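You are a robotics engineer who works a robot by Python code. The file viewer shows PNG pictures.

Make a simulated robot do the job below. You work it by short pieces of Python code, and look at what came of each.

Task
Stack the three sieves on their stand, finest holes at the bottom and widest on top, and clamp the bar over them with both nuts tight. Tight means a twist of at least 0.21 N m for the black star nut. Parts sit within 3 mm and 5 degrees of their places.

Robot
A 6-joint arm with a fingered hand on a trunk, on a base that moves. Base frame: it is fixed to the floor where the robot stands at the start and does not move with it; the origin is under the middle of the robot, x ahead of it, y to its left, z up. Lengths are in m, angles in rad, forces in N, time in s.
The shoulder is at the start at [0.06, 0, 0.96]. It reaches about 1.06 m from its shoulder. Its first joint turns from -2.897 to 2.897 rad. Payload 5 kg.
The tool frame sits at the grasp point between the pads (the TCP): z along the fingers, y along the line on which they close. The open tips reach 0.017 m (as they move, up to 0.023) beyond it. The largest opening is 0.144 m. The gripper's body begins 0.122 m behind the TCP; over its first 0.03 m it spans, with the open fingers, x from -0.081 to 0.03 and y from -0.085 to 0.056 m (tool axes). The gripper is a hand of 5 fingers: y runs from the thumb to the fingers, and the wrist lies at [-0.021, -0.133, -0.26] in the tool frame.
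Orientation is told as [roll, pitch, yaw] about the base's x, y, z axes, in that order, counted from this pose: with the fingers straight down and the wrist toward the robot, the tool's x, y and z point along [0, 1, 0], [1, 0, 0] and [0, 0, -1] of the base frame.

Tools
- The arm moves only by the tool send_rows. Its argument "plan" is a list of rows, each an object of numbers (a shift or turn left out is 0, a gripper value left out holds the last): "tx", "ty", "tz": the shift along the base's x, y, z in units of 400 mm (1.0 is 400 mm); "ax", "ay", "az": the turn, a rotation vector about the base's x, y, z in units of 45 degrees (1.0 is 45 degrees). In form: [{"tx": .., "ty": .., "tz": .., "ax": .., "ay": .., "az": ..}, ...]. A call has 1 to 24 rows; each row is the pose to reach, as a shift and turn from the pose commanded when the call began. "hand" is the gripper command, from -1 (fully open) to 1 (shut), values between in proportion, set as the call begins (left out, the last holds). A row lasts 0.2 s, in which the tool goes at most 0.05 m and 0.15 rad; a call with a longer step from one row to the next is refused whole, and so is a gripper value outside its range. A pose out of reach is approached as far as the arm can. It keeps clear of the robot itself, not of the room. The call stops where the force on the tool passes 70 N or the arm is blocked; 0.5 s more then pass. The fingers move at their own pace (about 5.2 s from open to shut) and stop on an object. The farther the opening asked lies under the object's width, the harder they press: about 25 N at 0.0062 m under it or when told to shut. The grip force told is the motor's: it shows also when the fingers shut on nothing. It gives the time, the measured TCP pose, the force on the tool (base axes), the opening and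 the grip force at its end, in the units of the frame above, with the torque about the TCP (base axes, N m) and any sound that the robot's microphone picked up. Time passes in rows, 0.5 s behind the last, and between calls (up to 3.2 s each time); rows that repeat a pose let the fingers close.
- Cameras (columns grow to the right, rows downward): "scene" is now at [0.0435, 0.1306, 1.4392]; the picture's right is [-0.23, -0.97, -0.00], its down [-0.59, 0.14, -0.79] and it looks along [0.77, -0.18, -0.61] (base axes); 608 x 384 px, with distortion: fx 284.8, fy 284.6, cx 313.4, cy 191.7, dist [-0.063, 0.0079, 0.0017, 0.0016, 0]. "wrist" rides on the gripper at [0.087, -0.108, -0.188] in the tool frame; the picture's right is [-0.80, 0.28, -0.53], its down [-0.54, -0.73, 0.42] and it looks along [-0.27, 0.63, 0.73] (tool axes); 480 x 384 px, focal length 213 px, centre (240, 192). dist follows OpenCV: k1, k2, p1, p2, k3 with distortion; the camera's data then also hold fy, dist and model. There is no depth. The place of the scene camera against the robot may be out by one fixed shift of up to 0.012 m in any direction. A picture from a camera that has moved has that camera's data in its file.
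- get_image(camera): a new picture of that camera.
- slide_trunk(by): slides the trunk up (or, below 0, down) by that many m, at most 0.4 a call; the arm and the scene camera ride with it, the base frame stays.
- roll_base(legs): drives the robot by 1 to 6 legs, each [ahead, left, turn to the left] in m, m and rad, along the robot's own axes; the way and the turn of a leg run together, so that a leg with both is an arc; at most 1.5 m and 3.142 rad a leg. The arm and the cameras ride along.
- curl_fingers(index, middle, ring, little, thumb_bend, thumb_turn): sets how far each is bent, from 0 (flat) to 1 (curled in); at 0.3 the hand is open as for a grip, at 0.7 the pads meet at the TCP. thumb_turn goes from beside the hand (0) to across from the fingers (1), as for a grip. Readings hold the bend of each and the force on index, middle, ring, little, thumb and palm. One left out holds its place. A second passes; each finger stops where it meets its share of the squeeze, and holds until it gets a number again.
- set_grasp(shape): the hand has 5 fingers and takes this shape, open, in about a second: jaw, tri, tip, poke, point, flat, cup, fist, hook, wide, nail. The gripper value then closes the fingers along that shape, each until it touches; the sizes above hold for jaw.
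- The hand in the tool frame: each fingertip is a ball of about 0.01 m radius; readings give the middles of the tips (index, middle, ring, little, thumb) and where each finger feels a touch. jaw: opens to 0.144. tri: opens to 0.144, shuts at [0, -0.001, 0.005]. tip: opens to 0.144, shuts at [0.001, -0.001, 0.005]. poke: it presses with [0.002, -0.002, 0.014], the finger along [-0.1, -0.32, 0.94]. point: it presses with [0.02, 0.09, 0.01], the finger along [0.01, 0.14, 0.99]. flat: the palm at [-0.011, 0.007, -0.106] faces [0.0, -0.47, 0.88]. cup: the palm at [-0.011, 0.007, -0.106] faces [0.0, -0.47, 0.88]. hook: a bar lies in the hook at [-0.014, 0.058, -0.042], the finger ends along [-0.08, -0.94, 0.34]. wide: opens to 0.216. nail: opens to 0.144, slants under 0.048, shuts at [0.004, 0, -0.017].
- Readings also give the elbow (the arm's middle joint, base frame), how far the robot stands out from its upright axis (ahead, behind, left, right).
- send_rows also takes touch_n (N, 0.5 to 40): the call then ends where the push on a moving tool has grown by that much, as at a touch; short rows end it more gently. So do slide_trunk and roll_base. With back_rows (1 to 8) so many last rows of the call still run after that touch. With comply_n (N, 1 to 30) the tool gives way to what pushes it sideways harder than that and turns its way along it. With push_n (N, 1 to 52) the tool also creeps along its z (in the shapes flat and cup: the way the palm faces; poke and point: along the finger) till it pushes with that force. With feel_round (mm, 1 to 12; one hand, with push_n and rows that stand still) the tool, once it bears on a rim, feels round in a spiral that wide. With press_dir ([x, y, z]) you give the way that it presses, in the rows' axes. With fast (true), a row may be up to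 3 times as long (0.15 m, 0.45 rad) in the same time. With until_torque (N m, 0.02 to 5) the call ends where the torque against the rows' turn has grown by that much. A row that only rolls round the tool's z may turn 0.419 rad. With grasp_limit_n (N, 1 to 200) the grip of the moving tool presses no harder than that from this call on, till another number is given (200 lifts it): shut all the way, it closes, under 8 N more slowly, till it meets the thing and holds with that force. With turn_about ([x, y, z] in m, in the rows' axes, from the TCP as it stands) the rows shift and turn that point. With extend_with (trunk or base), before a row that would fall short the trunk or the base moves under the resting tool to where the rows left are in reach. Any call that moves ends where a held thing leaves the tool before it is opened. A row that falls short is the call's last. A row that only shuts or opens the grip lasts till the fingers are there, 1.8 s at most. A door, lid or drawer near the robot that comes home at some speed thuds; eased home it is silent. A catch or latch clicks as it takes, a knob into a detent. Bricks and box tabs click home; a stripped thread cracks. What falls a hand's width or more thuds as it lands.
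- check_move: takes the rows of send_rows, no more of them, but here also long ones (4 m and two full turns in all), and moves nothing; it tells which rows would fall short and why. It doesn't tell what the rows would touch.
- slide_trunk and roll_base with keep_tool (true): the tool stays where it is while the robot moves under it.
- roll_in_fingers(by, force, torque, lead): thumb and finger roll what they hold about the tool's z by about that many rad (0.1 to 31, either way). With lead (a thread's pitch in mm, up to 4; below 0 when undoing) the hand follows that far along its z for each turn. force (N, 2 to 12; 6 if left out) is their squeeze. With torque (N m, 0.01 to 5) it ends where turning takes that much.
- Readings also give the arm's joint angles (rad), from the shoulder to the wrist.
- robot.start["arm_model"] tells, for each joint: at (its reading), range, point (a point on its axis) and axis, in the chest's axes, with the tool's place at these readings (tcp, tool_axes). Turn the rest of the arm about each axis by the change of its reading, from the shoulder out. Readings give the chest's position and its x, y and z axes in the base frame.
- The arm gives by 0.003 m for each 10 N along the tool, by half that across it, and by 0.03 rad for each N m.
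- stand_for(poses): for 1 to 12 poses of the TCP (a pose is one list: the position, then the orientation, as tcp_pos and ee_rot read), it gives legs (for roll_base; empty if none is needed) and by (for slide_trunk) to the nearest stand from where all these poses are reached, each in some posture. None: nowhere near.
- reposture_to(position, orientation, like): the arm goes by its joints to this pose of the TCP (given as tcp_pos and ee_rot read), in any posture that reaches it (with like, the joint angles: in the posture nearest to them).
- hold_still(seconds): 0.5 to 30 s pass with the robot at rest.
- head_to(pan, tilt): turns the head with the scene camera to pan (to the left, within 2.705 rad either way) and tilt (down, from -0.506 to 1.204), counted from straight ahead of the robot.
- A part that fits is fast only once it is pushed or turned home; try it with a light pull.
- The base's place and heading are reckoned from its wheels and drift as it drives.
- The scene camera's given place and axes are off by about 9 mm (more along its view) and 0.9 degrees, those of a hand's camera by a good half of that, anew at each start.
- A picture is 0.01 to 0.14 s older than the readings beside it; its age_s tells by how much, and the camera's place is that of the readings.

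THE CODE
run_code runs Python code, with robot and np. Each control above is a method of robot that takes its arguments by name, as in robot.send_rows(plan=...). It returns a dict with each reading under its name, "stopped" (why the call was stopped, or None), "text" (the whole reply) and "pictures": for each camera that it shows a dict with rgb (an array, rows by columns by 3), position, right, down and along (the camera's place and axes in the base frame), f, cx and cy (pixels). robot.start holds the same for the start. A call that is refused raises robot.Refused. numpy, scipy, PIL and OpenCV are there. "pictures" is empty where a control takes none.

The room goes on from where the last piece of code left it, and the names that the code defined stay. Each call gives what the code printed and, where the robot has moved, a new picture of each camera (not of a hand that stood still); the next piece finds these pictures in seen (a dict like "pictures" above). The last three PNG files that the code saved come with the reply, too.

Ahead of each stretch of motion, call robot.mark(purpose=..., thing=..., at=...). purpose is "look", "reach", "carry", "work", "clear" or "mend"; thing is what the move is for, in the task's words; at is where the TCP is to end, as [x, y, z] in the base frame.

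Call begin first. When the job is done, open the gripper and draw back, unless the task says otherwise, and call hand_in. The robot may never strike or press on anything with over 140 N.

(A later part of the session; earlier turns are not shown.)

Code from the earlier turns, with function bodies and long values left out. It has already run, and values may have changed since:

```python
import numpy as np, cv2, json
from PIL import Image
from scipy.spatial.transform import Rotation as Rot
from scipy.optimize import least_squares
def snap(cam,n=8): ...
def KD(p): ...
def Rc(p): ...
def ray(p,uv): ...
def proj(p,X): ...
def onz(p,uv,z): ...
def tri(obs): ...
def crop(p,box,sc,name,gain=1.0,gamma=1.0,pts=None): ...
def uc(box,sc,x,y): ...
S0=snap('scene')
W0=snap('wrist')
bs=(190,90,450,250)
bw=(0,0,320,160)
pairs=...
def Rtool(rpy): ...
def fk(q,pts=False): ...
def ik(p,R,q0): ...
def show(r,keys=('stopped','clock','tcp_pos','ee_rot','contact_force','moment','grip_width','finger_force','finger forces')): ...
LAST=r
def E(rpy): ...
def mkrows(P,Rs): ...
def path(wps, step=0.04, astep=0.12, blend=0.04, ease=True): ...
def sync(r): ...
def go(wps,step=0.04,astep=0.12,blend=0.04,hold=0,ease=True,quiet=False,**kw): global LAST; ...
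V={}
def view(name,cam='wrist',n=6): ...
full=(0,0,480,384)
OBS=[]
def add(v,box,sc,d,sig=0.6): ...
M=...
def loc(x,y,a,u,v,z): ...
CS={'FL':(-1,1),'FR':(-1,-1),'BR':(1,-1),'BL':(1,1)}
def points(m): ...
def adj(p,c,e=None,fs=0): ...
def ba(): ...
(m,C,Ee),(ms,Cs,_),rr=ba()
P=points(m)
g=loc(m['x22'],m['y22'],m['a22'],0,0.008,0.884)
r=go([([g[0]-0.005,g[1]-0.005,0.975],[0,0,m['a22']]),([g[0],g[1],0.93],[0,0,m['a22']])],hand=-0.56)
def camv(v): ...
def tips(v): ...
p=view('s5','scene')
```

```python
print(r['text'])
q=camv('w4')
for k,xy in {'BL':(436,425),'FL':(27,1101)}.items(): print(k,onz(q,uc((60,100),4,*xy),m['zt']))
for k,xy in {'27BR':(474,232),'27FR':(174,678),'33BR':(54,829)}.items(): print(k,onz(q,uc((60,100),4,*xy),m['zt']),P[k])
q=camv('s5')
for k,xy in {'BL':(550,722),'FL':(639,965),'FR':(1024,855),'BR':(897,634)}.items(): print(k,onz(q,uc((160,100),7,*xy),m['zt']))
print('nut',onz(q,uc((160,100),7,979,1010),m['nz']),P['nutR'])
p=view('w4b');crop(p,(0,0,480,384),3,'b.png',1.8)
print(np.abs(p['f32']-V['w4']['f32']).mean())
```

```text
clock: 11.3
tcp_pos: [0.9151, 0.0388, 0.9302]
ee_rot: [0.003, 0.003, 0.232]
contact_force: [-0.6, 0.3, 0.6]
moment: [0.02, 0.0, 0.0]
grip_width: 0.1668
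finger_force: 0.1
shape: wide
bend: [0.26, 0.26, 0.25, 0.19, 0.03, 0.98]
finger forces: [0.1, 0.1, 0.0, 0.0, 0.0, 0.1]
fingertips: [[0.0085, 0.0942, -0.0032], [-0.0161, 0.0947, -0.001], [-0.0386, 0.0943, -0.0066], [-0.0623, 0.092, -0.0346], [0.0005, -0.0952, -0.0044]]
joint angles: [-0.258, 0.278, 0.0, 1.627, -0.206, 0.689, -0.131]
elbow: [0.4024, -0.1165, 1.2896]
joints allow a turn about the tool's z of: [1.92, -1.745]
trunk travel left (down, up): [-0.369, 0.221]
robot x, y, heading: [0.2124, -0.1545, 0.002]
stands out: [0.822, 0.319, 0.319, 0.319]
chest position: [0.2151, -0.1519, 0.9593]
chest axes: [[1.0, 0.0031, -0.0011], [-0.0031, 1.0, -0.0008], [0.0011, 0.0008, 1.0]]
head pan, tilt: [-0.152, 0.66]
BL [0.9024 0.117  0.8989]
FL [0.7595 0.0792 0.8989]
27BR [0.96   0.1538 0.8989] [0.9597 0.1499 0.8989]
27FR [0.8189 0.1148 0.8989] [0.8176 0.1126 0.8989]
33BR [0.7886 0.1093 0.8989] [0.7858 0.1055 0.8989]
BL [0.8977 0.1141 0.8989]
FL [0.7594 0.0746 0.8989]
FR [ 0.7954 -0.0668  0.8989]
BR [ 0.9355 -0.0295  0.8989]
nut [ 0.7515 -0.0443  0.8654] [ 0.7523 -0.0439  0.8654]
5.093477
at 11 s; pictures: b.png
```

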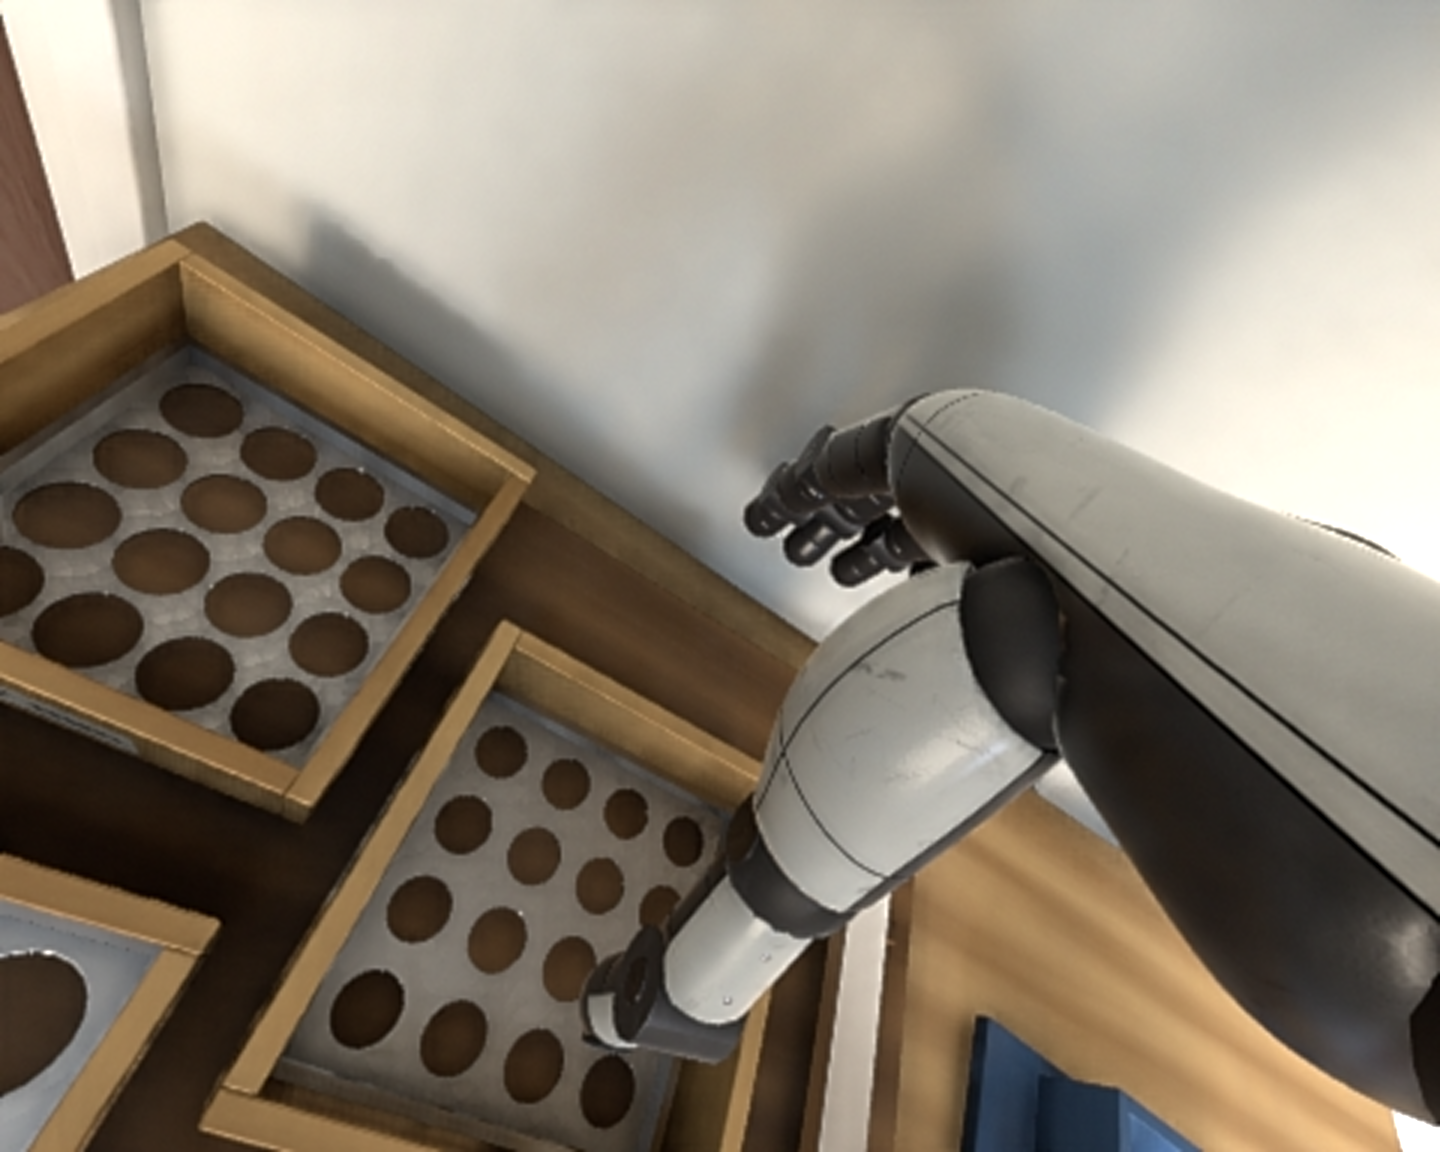

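```python
from scipy.ndimage import map_coordinates, gaussian_filter1d
HANDPOLY=np.array([(730,520),(780,445),(830,405),(930,380),(1020,380),(1200,470),(1440,545),(1440,1152),(1330,1100),(1180,970),(1060,780),(900,950),(835,965),(765,1040),(755,1080),(570,1075),(570,970),(650,920),(740,840),(765,710),(820,620),(730,575)])/3
def mkmask(shape,polys):
    k=np.zeros(shape,np.uint8)
    for pl in polys: cv2.fillPoly(k,[np.round(np.array(pl)).astype(np.int32)],1)
    return cv2.dilate(k,np.ones((5,5),np.uint8))
def pose(m,k):
    # centre of the top face and axes
    if k in('pan','base'): return np.array([m['sx'],m['sy'],m['pz' if k=='pan' else 'bz']]),Rot.from_euler('z',m['sa']).as_matrix()
    if k=='bar': return np.array([m['hx'],m['hy'],m['hz']]),Rot.from_euler('z',m['ha']).as_matrix()
    return np.array([m['x'+k],m['y'+k],m.get('z'+k,m['zt'])]),Rot.from_euler('xyz',[m.get('r'+k,0),m.get('p'+k,0),m['a'+k]]).as_matrix()
def dims(m,k):
    if k=='pan': return m['PW']/2,m['PW']/2,m['pz']-m['bz'],m['PW']/2-m['pt']
    if k=='base': return m['bx'],m['by'],m['bz']-m['tz'],0
    if k.startswith('bar'): return m['bl'],m['bw'],m['bh'],0
    return m['W']/2,m['W']/2,m['zt']-m['zb'],m['W']/2-m['t']
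def boxes(m,k):
    o,R=pose(m,k);a,b,h,i=dims(m,k)
    if i==0: return [(o,R,np.array([-a,-b,-h]),np.array([a,b,0]))]
    return [(o,R,np.array(lo),np.array(hi)) for lo,hi in[((-a,-b,-h),(-i,b,0)),((i,-b,-h),(a,b,0)),((-a,-b,-h),(a,-i,0)),((-a,i,-h),(a,b,0)),((-i,-i,-h-(0 if k=='pan' else .008)),(i,i,-h+.001))]]
def occluded(c,X,bx):
    occ=np.zeros(len(X),bool);L=np.linalg.norm(X-c,axis=1)
    for o,R,lo,hi,gr in bx:
        a=(c-o)@R;d=(X-c)@R+1e-12;t1=(lo-gr-a)/d;t2=(hi+gr-a)/d
        tn=np.minimum(t1,t2).max(1);tf=np.maximum(t1,t2).min(1);occ|=(tn<tf)&(tn<1-0.002/L)&(tf>0)
    return occ
def modelpts(m,k,U):
    # U rows: (u,v,w,inner)
    if k=='rods':
        o,R=pose(m,'base');return o+np.c_[0*U[:,0],U[:,1]*m['rs'],U[:,2]*(m['rz']-m['bz'])]@R.T
    o,R=pose(m,k);a,b,h,i=dims(m,k);inn=U[:,3]>0
    return o+np.c_[U[:,0]*np.where(inn,i,a),U[:,1]*np.where(inn,i,b),-U[:,2]*h]@R.T
def sil(m,k,c):
    if k=='rods': return [((0,s,.05,0),(0,s,.93,0)) for s in(1,-1)]
    o,R=pose(m,k);a,b,h,i=dims(m,k);cl=(c-o)@R;out=[]
    fx={s:s*cl[0]>a for s in(1,-1)};fy={s:s*cl[1]>b for s in(1,-1)}
    for s in(1,-1):
        if not fx[s]: out.append(((s,-.92,0,0),(s,.92,0,0)))
        elif k not in('pan',): out.append(((s,-.92,1,0),(s,.92,1,0)))
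        if not fy[s]: out.append(((-.92,s,0,0),(.92,s,0,0)))
        elif k not in('pan',): out.append(((-.92,s,1,0),(.92,s,1,0)))
        if i and s*cl[0]>i: out.append(((s,-.88,0,1),(s,.88,0,1)))
        if i and s*cl[1]>i: out.append(((-.88,s,0,1),(.88,s,0,1)))
        for t in(1,-1):
            if i and fx[s]!=fy[t]: out.append(((s,t,.15,0),(s,t,.85,0)))
    return out
EDG={}
def measure(v,m,rng=2.0,thr=3):
    p=V[v];q=camv(v);c=q['position'];img=p['f32'];H,Wd=img.shape[:2];out=[]
    for k in p['objs']:
        bx=[b+((-.0004 if j==k or {j,k}=={'pan','base'} and j=='base' or (k=='rods' and j=='base') else .002),) for j in p['objs'] if j!='rods' for b in boxes(m,j)]
        if k!='rods':
            o,R=pose(m,'base');bx+=[(o,R,np.array([-.004,s*m['rs']-.004,0]),np.array([.004,s*m['rs']+.004,m['rz']-m['bz']]),.003) for s in(1,-1)]
        if k in p.get('skip',()): continue
        for A,B in sil(m,k,c):
            A=np.array(A,float);B=np.array(B,float);U=A+np.linspace(0,1,24)[:,None]*(B-A);X=modelpts(m,k,U)
            ok=((X-c)@q['along']>.03)&~occluded(c,X,bx)
            uv=proj(q,X);tg=proj(q,modelpts(m,k,U+.01*(B-A)))-uv;ln=np.linalg.norm(tg,axis=1);tg/=ln[:,None];nr=np.c_[-tg[:,1],tg[:,0]]
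            ok&=(uv[:,0]>4)&(uv[:,0]<Wd-5)&(uv[:,1]>4)&(uv[:,1]<H-5)
            rec=[]
            for j in np.where(ok)[0]:
                if p['mask'][int(uv[j,1]),int(uv[j,0])]: continue
                s=np.arange(-14,14.01,.1);pp=uv[j]+s[:,None,None]*nr[j]+np.linspace(-1.5,1.5,5)[None,:,None]*tg[j]
                pr=cv2.remap(img,pp[...,0].astype(np.float32),pp[...,1].astype(np.float32),cv2.INTER_CUBIC,borderMode=cv2.BORDER_REPLICATE).mean(1)
                g=np.linalg.norm(gaussian_filter1d(pr,4,axis=0,order=1),axis=1)*10
                def pk(s0):
                    w=np.where(abs(s-s0)<=rng)[0];i=w[np.argmax(g[w])]
                    return None if i in(w[0],w[-1]) or g[i]<thr else s[i]
                if k=='rods':
                    rad=abs((proj(q,X[j]+.0038*np.cross([0,0,1],X[j]-c)/np.linalg.norm((X[j]-c)[:2]))[0]-uv[j])@nr[j])
                    a,b=pk(-rad-.3),pk(rad+.3)
                    d=None if a is None or b is None or abs(b-a-2*rad)>1.0 else (a+b)/2
                else: d=pk(0)
                if d is not None: rec.append((j,d))
            if len(rec)>=4:
                j=np.array([x[0] for x in rec]);d=np.array([x[1] for x in rec]);Lpx=ln[j].sum()*100/23
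                out.append((k,U[j],uv[j]+d[:,None]*nr[j],nr[j],np.full(len(j),np.sqrt(min(4,Lpx/15)/len(j))/.25)))
    EDG[v]=[(k,)+tuple(np.concatenate([o[i] for o in out if o[0]==k]) for i in range(1,5)) for k in {o[0] for o in out}]
def rob(d,s): return np.sign(d)*s*np.sqrt(np.log1p((d/s)**2))
TIP=[];PRI=[]
def ba2(free=None,vs=None,cal=True,verbose=True):
    global C
    vs=vs or sorted({o[0] for o in OBS}|set(EDG));ks=free or list(M)
    x0=np.r_[[M[k] for k in ks],C['wrist'],C['scene'],np.concatenate([Ee.get(v,np.zeros(6)) for v in vs])];C0=dict(C)
    def un(x):
        m=dict(M);m.update(zip(ks,x));y=x[len(ks):];return m,{'wrist':y[:7],'scene':y[7:14]},dict(zip(vs,y[14:].reshape(-1,6)))
    obv={v:[o for o in OBS if o[0]==v] for v in vs}
    def f(x):
        m,Cc,Ev=un(x);P=points(m);res=[]
        for v in vs:
            c=Cc[V[v]['cam']];q=adj(V[v],c,Ev[v],c[6]);ob=obv[v]
            if ob: res.append((rob(fproj(q,np.array([P[o[1]] for o in ob]))-[o[2] for o in ob],1.)/np.array([o[3] for o in ob])[:,None]).ravel())
            for k,U,uv,nr,w in EDG.get(v,[]): res.append(rob(((fproj(q,modelpts(m,k,U))-uv)*nr).sum(1),.4)*w)
            for tv,X,uv,sg in TIP:
                if tv==v: res.append((fproj(adj(V[v],c,None if V[v]['cam']=='wrist' else Ev[v],c[6]),X[None])[0]-uv)/sg)
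            res.append(Ev[v]/(np.array([.006,.006,.0007,.0015,.0015,.008]) if v[1:]=='0' else np.array([.0006]*3+[.0018]*3)))
        if cal: res.append(Cc['wrist']/np.array([.003]*3+[.008]*3+[.003]));res.append(Cc['scene']/np.array([.01]*3+[.012]*3+[.003]))
        else: res.append((Cc['wrist']-C0['wrist'])/1e-5);res.append((Cc['scene']-C0['scene'])/1e-5)
        res.append((x[:len(ks)]-x0[:len(ks)])/.05)
        for fn in PRI: res.append(np.atleast_1d(fn(m)))
        return np.concatenate(res)
    r=least_squares(f,x0,x_scale=.01,max_nfev=12)
    sd=np.sqrt(np.diag(np.linalg.inv(r.jac.T@r.jac)));m,Cn,Ev=un(r.x);M.update(m);Ee.update(Ev)
    if cal: C=Cn
    if verbose:
        print(' '.join(f'{k}={m[k]:.4f}({s*1e3:.1f})' for k,s in zip(ks,sd)));print('cost',r.cost)
        if cal: print(C,sd[len(ks):len(ks)+14])
def fproj(q,X):
    Xc=(X-q['position'])@np.array([q['right'],q['down'],q['along']]).T;x=Xc[:,0]/Xc[:,2];y=Xc[:,1]/Xc[:,2]
    if 'dist' in q:
        k1,k2,p1,p2,_=q['dist'];r2=x*x+y*y;k=1+k1*r2+k2*r2*r2;x,y=x*k+2*p1*x*y+p2*(r2+2*x*x),y*k+p1*(r2+2*y*y)+2*p2*x*y
    return np.c_[q['f']*x+q['cx'],q.get('fy',q['f'])*y+q['cy']]
def overlay(v,box,sc,name,gain=1.6,extra=None):
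    crop(V[v],box,sc,name,gain);a=np.array(Image.open(name));q=camv(v);T=lambda u:(int((u[0]+.5-box[0])*sc),int((u[1]+.5-box[1])*sc))
    for k,U,uv,nr,w in EDG.get(v,[]):
        for u in uv: cv2.circle(a,T(u),2,(0,255,0),-1)
    for k in V[v]['objs']:
        for A,B in sil(M,k,q['position']):
            X=modelpts(M,k,np.array(A,float)+np.linspace(0,1,24)[:,None]*(np.array(B)-np.array(A)))
            for u in fproj(q,X[(X-q['position'])@q['along']>.03]): cv2.circle(a,T(u),1,(255,0,0),-1)
    if extra is not None:
        for u in fproj(q,np.array(extra)): cv2.circle(a,T(u),2,(0,255,255),-1)
    Image.fromarray(a).save(name)
M.update(x22n=.848,y22n=.025,a22n=.26,t=.008,pt=.008,bl=.11,bw=.012,bh=.01)
allo=['27','33','pan','base','rods','bar']
for v in('w1','w2','w3','w4'): V[v]['mask']=mkmask((384,480),[HANDPOLY]);V[v]['objs']=allo+['22n' if v=='w4' else '22']
V['s2']['mask']=mkmask((384,608),[]);V['s2']['objs']=allo+['22']
V['s5']['mask']=mkmask((384,608),[[(342,0),(608,0),(608,384),(342,384)],[(255,170),(275,170),(280,213),(266,213)]]);V['s5']['objs']=allo+['22n']
OBS[:]=[(v,k,uv,.4 if k.startswith('hole') else .8 if k[:3] in('nut','rod') and k[-1]!='b' else 1.5) for v,k,uv,sg in OBS]
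add('s5',(160,100),7,{'holeN':(1228,931),'holeF':(1039,645)},.4)
T4=tips('w4')
for i,xy in enumerate([(778,291),(832,329),(893,358)]): TIP.append(('w4',T4[i],np.array(uc((60,100),4,*xy)),2.))
T3=tips('s4')
for i,xy in ((0,(810,431)),(1,(846,427)),(4,(934,610))): TIP.append(('s4',T3[i],np.array(uc((100,40),4,*xy)),1.5))
V['s4']['mask']=mkmask((384,608),[[(420,0),(420,155),(470,230),(608,384),(608,0)],[(322,150),(345,150),(343,199),(324,199)]]);V['s4']['objs']=allo+['22']
import time;t0=time.time()
for rng in(3.5,2,1.2):
    for v in('w1','w2','w3','w4','s2','s4','s5'): measure(v,M,rng if v=='w4' else min(rng,2))
    ba2(verbose=rng<2)
print(time.time()-t0,Ee)
overlay('w2',(0,0,300,280),4,'a.png');overlay('w4',(0,50,420,384),3,'b.png');overlay('w3',(0,50,420,384),3,'c.png')
```

```text
x22=0.9204(2.5) y22=0.0310(1.3) a22=0.2350(2.5) x27=0.8724(2.4) y27=0.2047(1.3) a27=0.2694(2.3) x33=0.6950(2.3) y33=0.1554(1.3) a33=0.3042(2.4) W=0.1497(0.3) zt=0.8949(2.2) zb=0.8529(2.2) sx=0.8758(2.6) sy=-0.3299(1.4) sa=0.1079(2.5) PW=0.1498(0.4) pz=0.8923(2.2) bx=0.0766(0.6) by=0.1148(0.3) bz=0.8467(2.3) rs=0.0949(0.2) rz=1.0416(2.1) hx=0.8663(2.5) hy=-0.1187(1.3) ha=0.2702(2.1) hz=0.8671(2.2) nLx=0.7141(2.5) nLy=0.0213(1.5) nRx=0.7538(2.5) nRy=-0.0453(1.5) nz=0.8621(2.6) m1x=0.7028(2.7) m1y=-0.2154(1.9) m2x=1.0565(4.3) m2y=-0.1169(2.6) tx=1.2078(8.2) ty=-0.6588(5.7) tz=0.8403(2.3) x22n=0.8504(2.4) y22n=0.0226(1.3) a22n=0.2604(3.0) t=0.0075(0.1) pt=0.0081(0.3) bl=0.1110(0.4) bw=0.0124(0.2) bh=-0.0003(0.5)
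cost 149.4394808932025
{'wrist': array([ 0.0026,  0.0023, -0.0017, -0.0006, -0.0009, -0.0019,  0.0014]), 'scene': array([ 0.0036,  0.0046,  0.0129, -0.0175, -0.0094, -0.0044, -0.0045])} [0.0012 0.0012 0.0027 0.0016 0.0015 0.0016 0.0018 0.0017 0.0016 0.003  0.0016 0.0021 0.0017 0.0023]
14.392651796340942 {'s0': array([-0.0059,  0.0045, -0.0002,  0.0004,  0.0007,  0.0018]), 's2': array([-0.0001, -0.    ,  0.    , -0.0002, -0.0003,  0.0002]), 'w0': array([-0.0034,  0.0052,  0.0002,  0.0003, -0.0002,  0.0024]), 'w1': array([ 0.0001, -0.0003, -0.    , -0.0011, -0.    , -0.0013]), 'w2': array([-0.0002,  0.0003, -0.0006, -0.0015,  0.0026,  0.001 ]), 'w3': array([ 0.0001,  0.0005,  0.0008,  0.0032, -0.0022, -0.0009]), 's4': array([ 0.    , -0.    ,  0.    , -0.0001, -0.0003,  0.0001]), 's5': array([ 0.0001, -0.    ,  0.    ,  0.    , -0.0001, -0.0002]), 'w4': array([ 0.0001, -0.0006, -0.0002, -0.001 ,  0.    ,  0.0012])}
at 11 s; pictures: a.png, b.png, c.png
```

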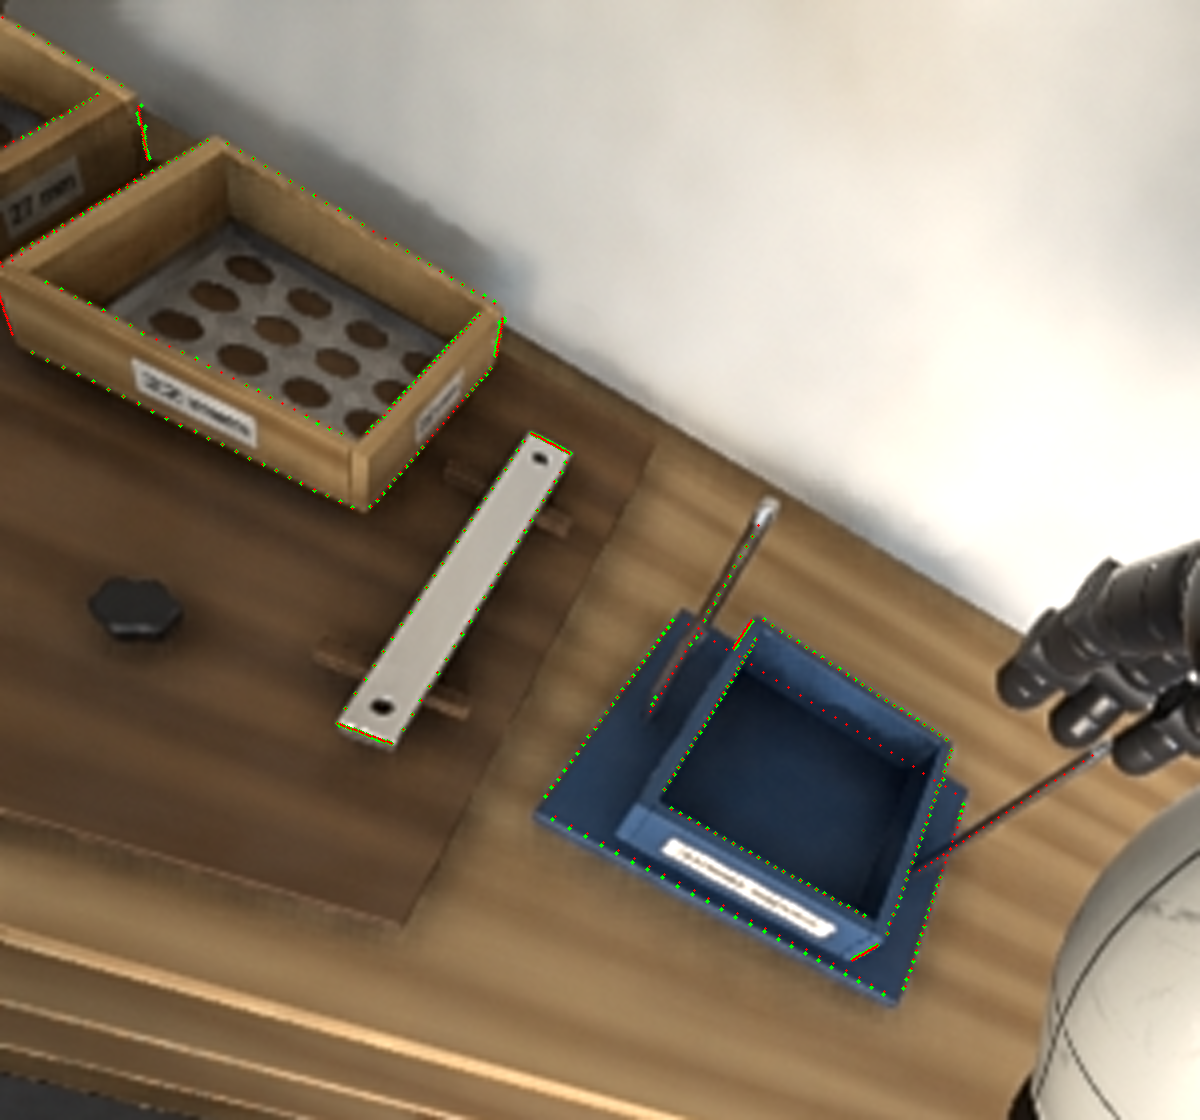

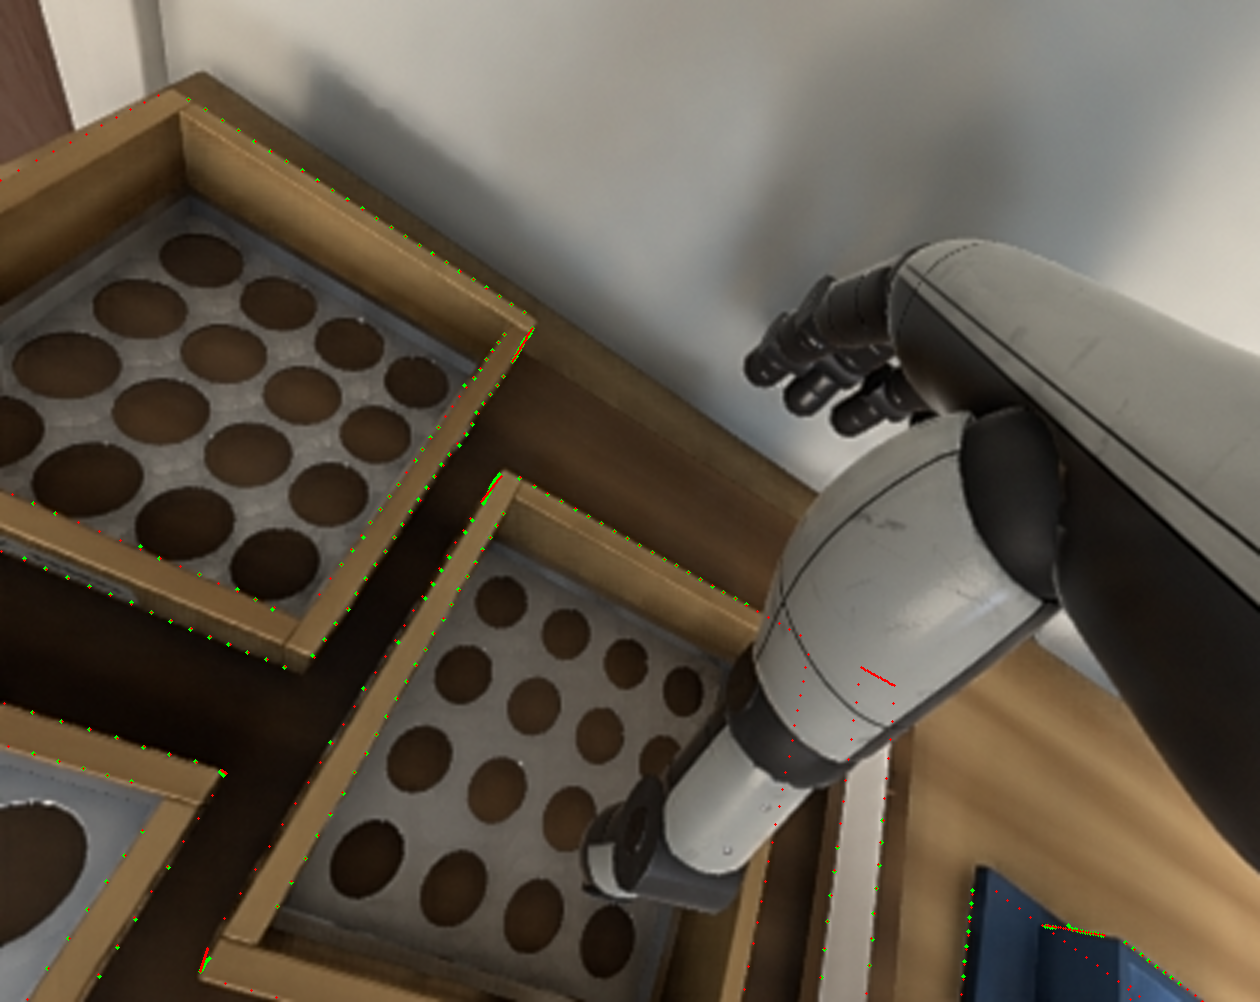

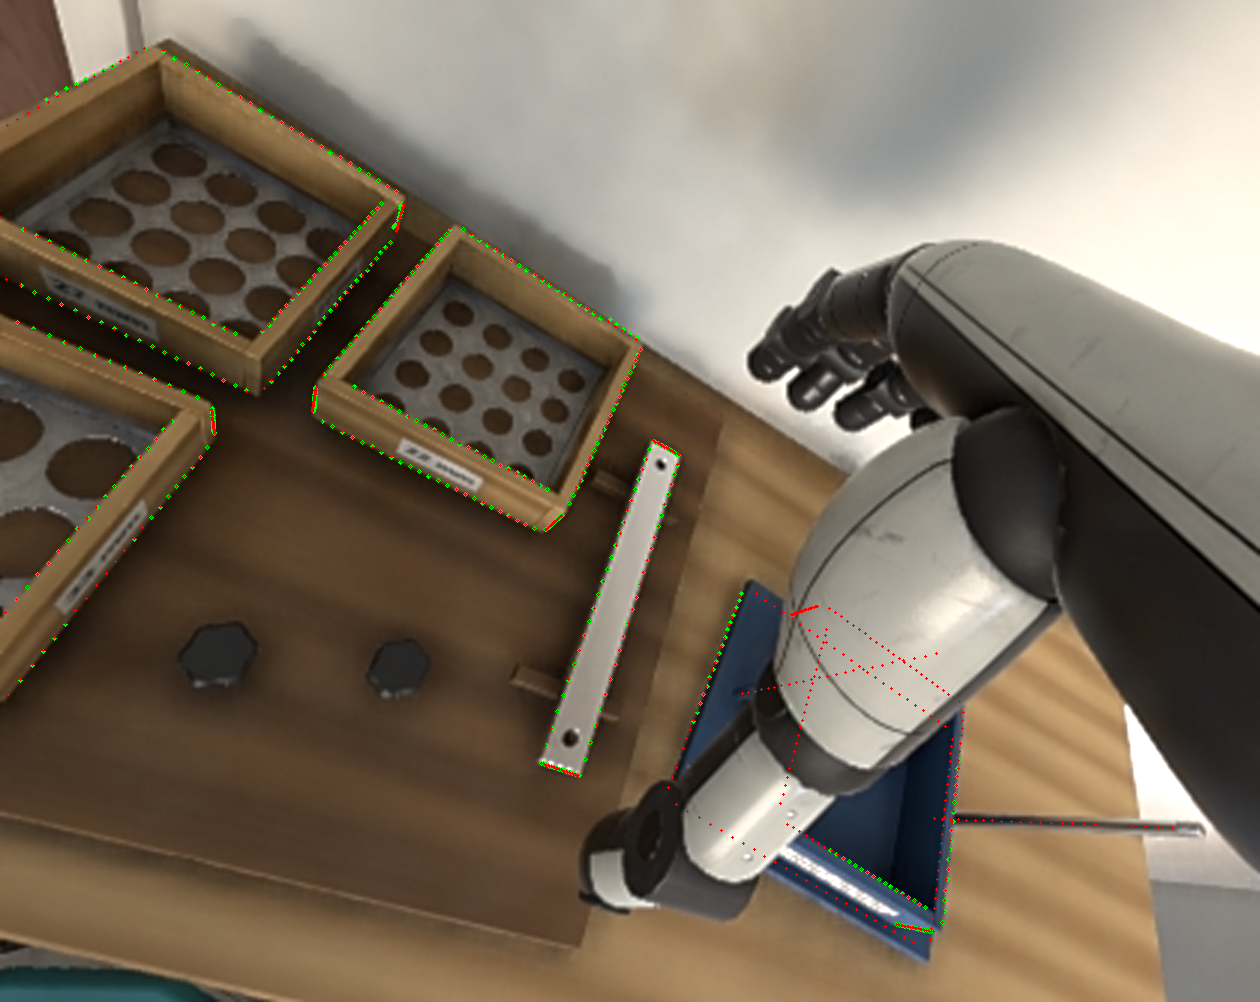

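```python
g=loc(M['x22n'],M['y22n'],M['a22n'],0,0.008,0.878);print(g)
robot.mark(purpose='reach',thing='the finest sieve (22 mm)',at=g.round(3).tolist())
r=go([([g[0],g[1],0.917],[0,0,M['a22n']])],step=0.03)
p=view('w5');p['mask']=V['w4']['mask'];p['objs']=V['w4']['objs']
M.update(bx=.085,bh=1e-4,tz=.838)
PRI[:]=[lambda m:(m['bh']-1e-4)/1e-5,lambda m:(m['bx']-.085)/.0005]
for rng in(3,1.2):
    for v in('w1','w2','w3','w4','w5','s2','s4','s5'): measure(v,M,rng if v=='w5' else min(rng,1.5))
    ba2(verbose=rng<2)
overlay('w5',(0,50,420,384),3,'b.png')
```

```text
[0.8483 0.0303 0.878 ]
4 rows; cmd [0.8483 0.0303 0.917 ] [0.     0.     0.2604]
{'stopped': None, 'clock': 12.5, 'tcp_pos': [0.8476, 0.0304, 0.9179], 'ee_rot': [0.001, 0.001, 0.257], 'contact_force': [-0.8, -0.2, -0.6], 'moment': [-0.01, -0.02, 0.02], 'grip_width': 0.1668, 'finger_force': 0.1, 'finger forces': [0.0, 0.0, 0.1, 0.1, 0.0, 0.0]}
x22=0.9213(2.4) y22=0.0309(1.3) a22=0.2348(2.4) x27=0.8733(2.4) y27=0.2048(1.3) a27=0.2698(2.0) x33=0.6956(2.2) y33=0.1554(1.2) a33=0.3043(2.1) W=0.1502(0.3) zt=0.8930(2.1) zb=0.8516(2.2) sx=0.8768(2.5) sy=-0.3306(1.4) sa=0.1068(2.2) PW=0.1499(0.3) pz=0.8909(2.1) bx=0.0842(0.3) by=0.1147(0.3) bz=0.8466(2.2) rs=0.0950(0.2) rz=1.0405(2.1) hx=0.8670(2.4) hy=-0.1192(1.3) ha=0.2704(2.0) hz=0.8659(2.1) nLx=0.7146(2.4) nLy=0.0210(1.5) nRx=0.7544(2.5) nRy=-0.0456(1.5) nz=0.8609(2.6) m1x=0.7034(2.7) m1y=-0.2159(1.9) m2x=1.0578(4.3) m2y=-0.1173(2.6) tx=1.2099(8.1) ty=-0.6603(5.6) tz=0.8384(2.2) x22n=0.8510(2.3) y22n=0.0229(1.2) a22n=0.2620(2.4) t=0.0078(0.1) pt=0.0080(0.3) bl=0.1110(0.3) bw=0.0122(0.1) bh=0.0001(0.0)
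cost 172.832428417377
{'wrist': array([ 0.0032,  0.0017, -0.0005, -0.0019, -0.0015, -0.0023,  0.0006]), 'scene': array([ 0.0037,  0.0046,  0.0127, -0.018 , -0.0092, -0.0051, -0.0038])} [0.0012 0.0012 0.0027 0.0014 0.0012 0.0014 0.0016 0.0016 0.0015 0.0029 0.0016 0.002  0.0016 0.0022]
at 12 s; pictures: scene, wrist, b.png
```

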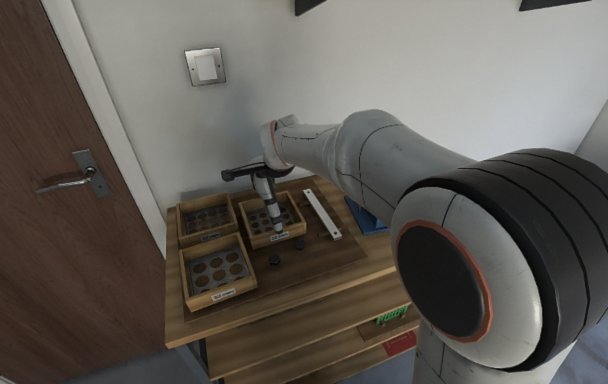

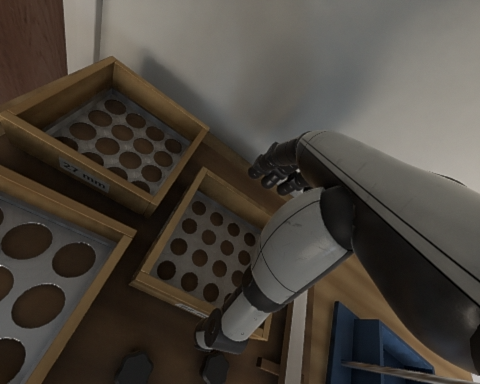

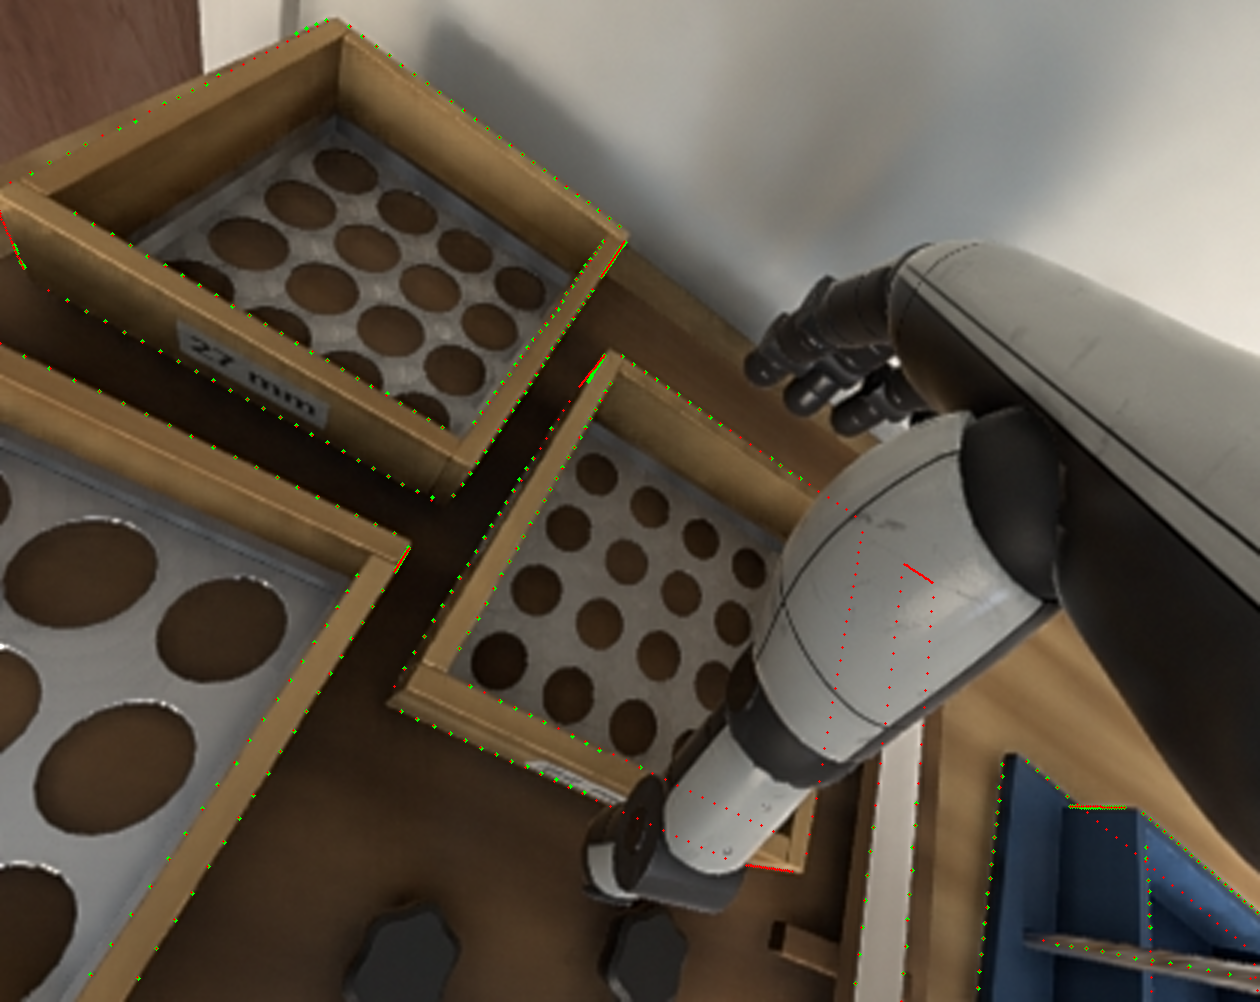

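```python
g=loc(M['x22n'],M['y22n'],M['a22n'],0,0.008,0.875)
r=go([(g,[0,0,M['a22n']])],step=0.015,touch_n=6)
def grip(h,n=1,**kw):
    global LAST
    r=robot.send_rows(plan=[{'tx':0.0}]*n,hand=h,**kw);LAST=r;show(r);print(r['fingertips'],[l for l in r['text'].split('\n') if 'touch' in l or 'sound' in l]);return r
if not r['stopped']:
    r=grip(1,grasp_limit_n=15);print(r['text'])
p=view('w6');crop(p,(0,50,420,384),3,'b.png',1.6)
```

```text
5 rows; cmd [0.849  0.0307 0.875 ] [0.    0.    0.262]
{'stopped': None, 'clock': 14.6, 'tcp_pos': [0.8491, 0.0307, 0.876], 'ee_rot': [0.001, 0.005, 0.259], 'contact_force': [-0.3, 0.9, 0.5], 'moment': [0.01, -0.02, 0.0], 'grip_width': 0.1668, 'finger_force': 0.0, 'finger forces': [0.1, 0.0, 0.0, 0.0, 0.0, 0.0]}
{'stopped': None, 'clock': 16.5, 'tcp_pos': [0.8492, 0.0311, 0.8771], 'ee_rot': [0.001, 0.007, 0.261], 'contact_force': [-0.5, -0.2, 1.3], 'moment': [-0.02, 0.05, 0.04], 'grip_width': 0.151, 'finger_force': 14.5, 'finger forces': [13.7, 5.9, 4.4, 0.2, 26.7, 0.1]}
[[0.0087, 0.0869, 0.0014], [-0.016, 0.0806, 0.0054], [-0.0395, 0.0803, -0.0004], [-0.0617, 0.079, -0.0257], [0.0004, -0.0881, -0.0001]] ['touch: [[0.0098, 0.0732, -0.021], [-0.0146, 0.0731, 0.0059], [-0.039, 0.0718, 0.0003], -, [0.0019, -0.0772, -0.0204]]']
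clock: 16.5
tcp_pos: [0.8492, 0.0311, 0.8771]
ee_rot: [0.001, 0.007, 0.261]
contact_force: [-0.5, -0.2, 1.3]
mean force: [-0.13, -0.54, 1.64]
moment: [-0.02, 0.05, 0.04]
grip_width: 0.151
finger_force: 14.5
shape: wide
bend: [0.29, 0.31, 0.32, 0.31, 0.37, 0.97]
finger forces: [13.7, 5.9, 4.4, 0.2, 26.7, 0.1]
fingertips: [[0.0087, 0.0869, 0.0014], [-0.016, 0.0806, 0.0054], [-0.0395, 0.0803, -0.0004], [-0.0617, 0.079, -0.0257], [0.0004, -0.0881, -0.0001]]
touch: [[0.0098, 0.0732, -0.021], [-0.0146, 0.0731, 0.0059], [-0.039, 0.0718, 0.0003], -, [0.0019, -0.0772, -0.0204]]
joint angles: [-0.272, 0.154, 0.0, 1.925, -0.145, 0.49, -0.094]
elbow: [0.3605, -0.1272, 1.3017]
joints allow a turn about the tool's z of: [0.0, 0.0]
trunk travel left (down, up): [-0.369, 0.221]
robot x, y, heading: [0.2124, -0.1545, 0.002]
stands out: [0.747, 0.319, 0.319, 0.319]
chest position: [0.2147, -0.1521, 0.9593]
chest axes: [[1.0, 0.003, -0.0007], [-0.003, 1.0, -0.0006], [0.0007, 0.0006, 1.0]]
head pan, tilt: [-0.152, 0.66]
at 17 s; pictures: scene, wrist, b.png
```

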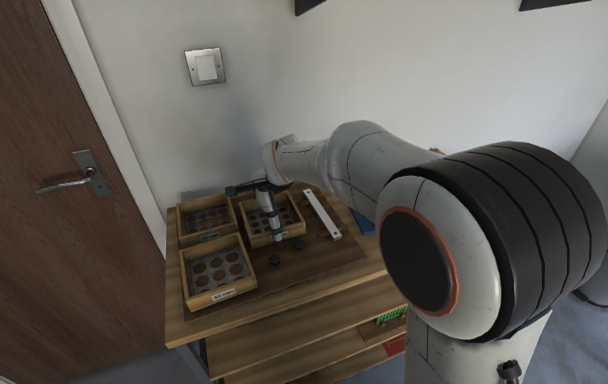

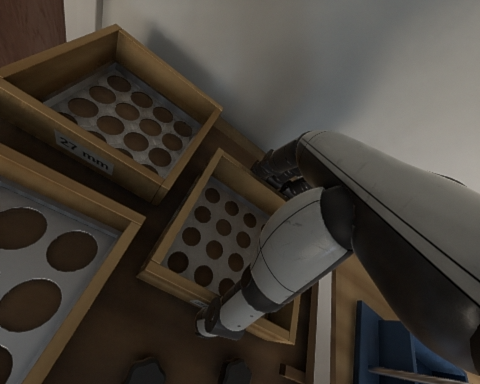

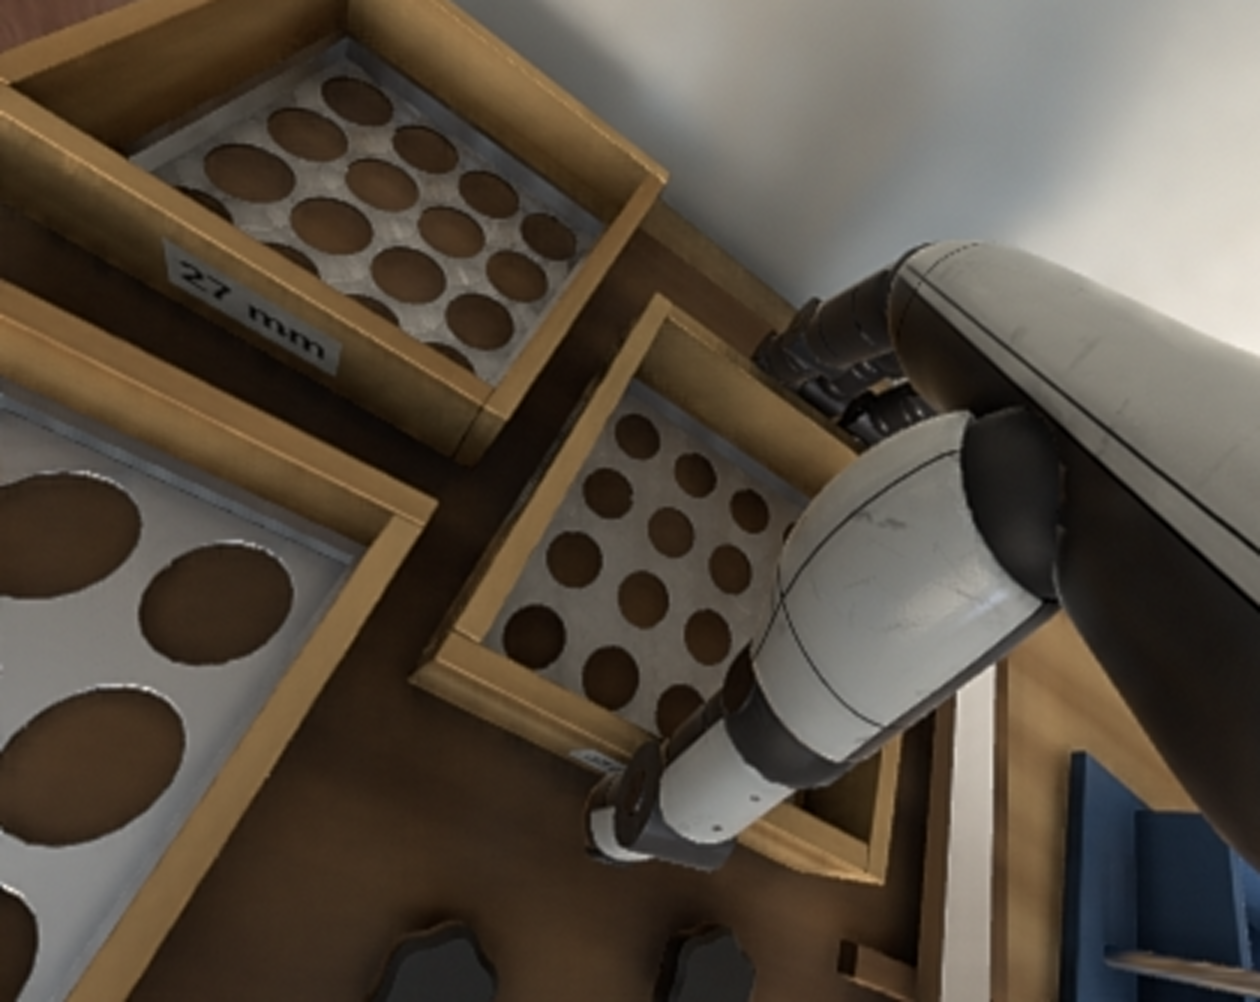

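```python
robot.mark(purpose='carry',thing='the finest sieve (22 mm)',at=[0.875,-0.322,0.917])
r=go([(g+[0,0,0.045],[0,0,M['a22n']]),(g+[-0.012,-0.02,0.075],[0,0,0.25])],step=0.02,blend=0.02)
print([l for l in r['text'].split('\n') if 'touch' in l or 'sound' in l])
p=view('w7');crop(p,(0,50,420,384),3,'b.png',1.6)
p=view('s7','scene');crop(p,(160,100,360,260),7,'a.png',1.6)
```

```text
6 rows; cmd [0.837  0.0107 0.95  ] [0.   0.   0.25]
{'stopped': None, 'clock': 18.2, 'tcp_pos': [0.838, 0.0098, 0.95], 'ee_rot': [0.0, -0.002, 0.251], 'contact_force': [0.4, 0.5, -2.1], 'moment': [0.02, 0.0, 0.0], 'grip_width': 0.15, 'finger_force': 14.9, 'finger forces': [13.3, 6.9, 4.1, 0.4, 25.4, 0.0]}
['touch: [[0.0097, 0.0729, -0.0212], [-0.0147, 0.0729, 0.0046], [-0.0383, 0.0737, 0.0], -, [0.0008, -0.0762, -0.0192]]']
at 18 s; pictures: scene, wrist, b.png, a.png
```

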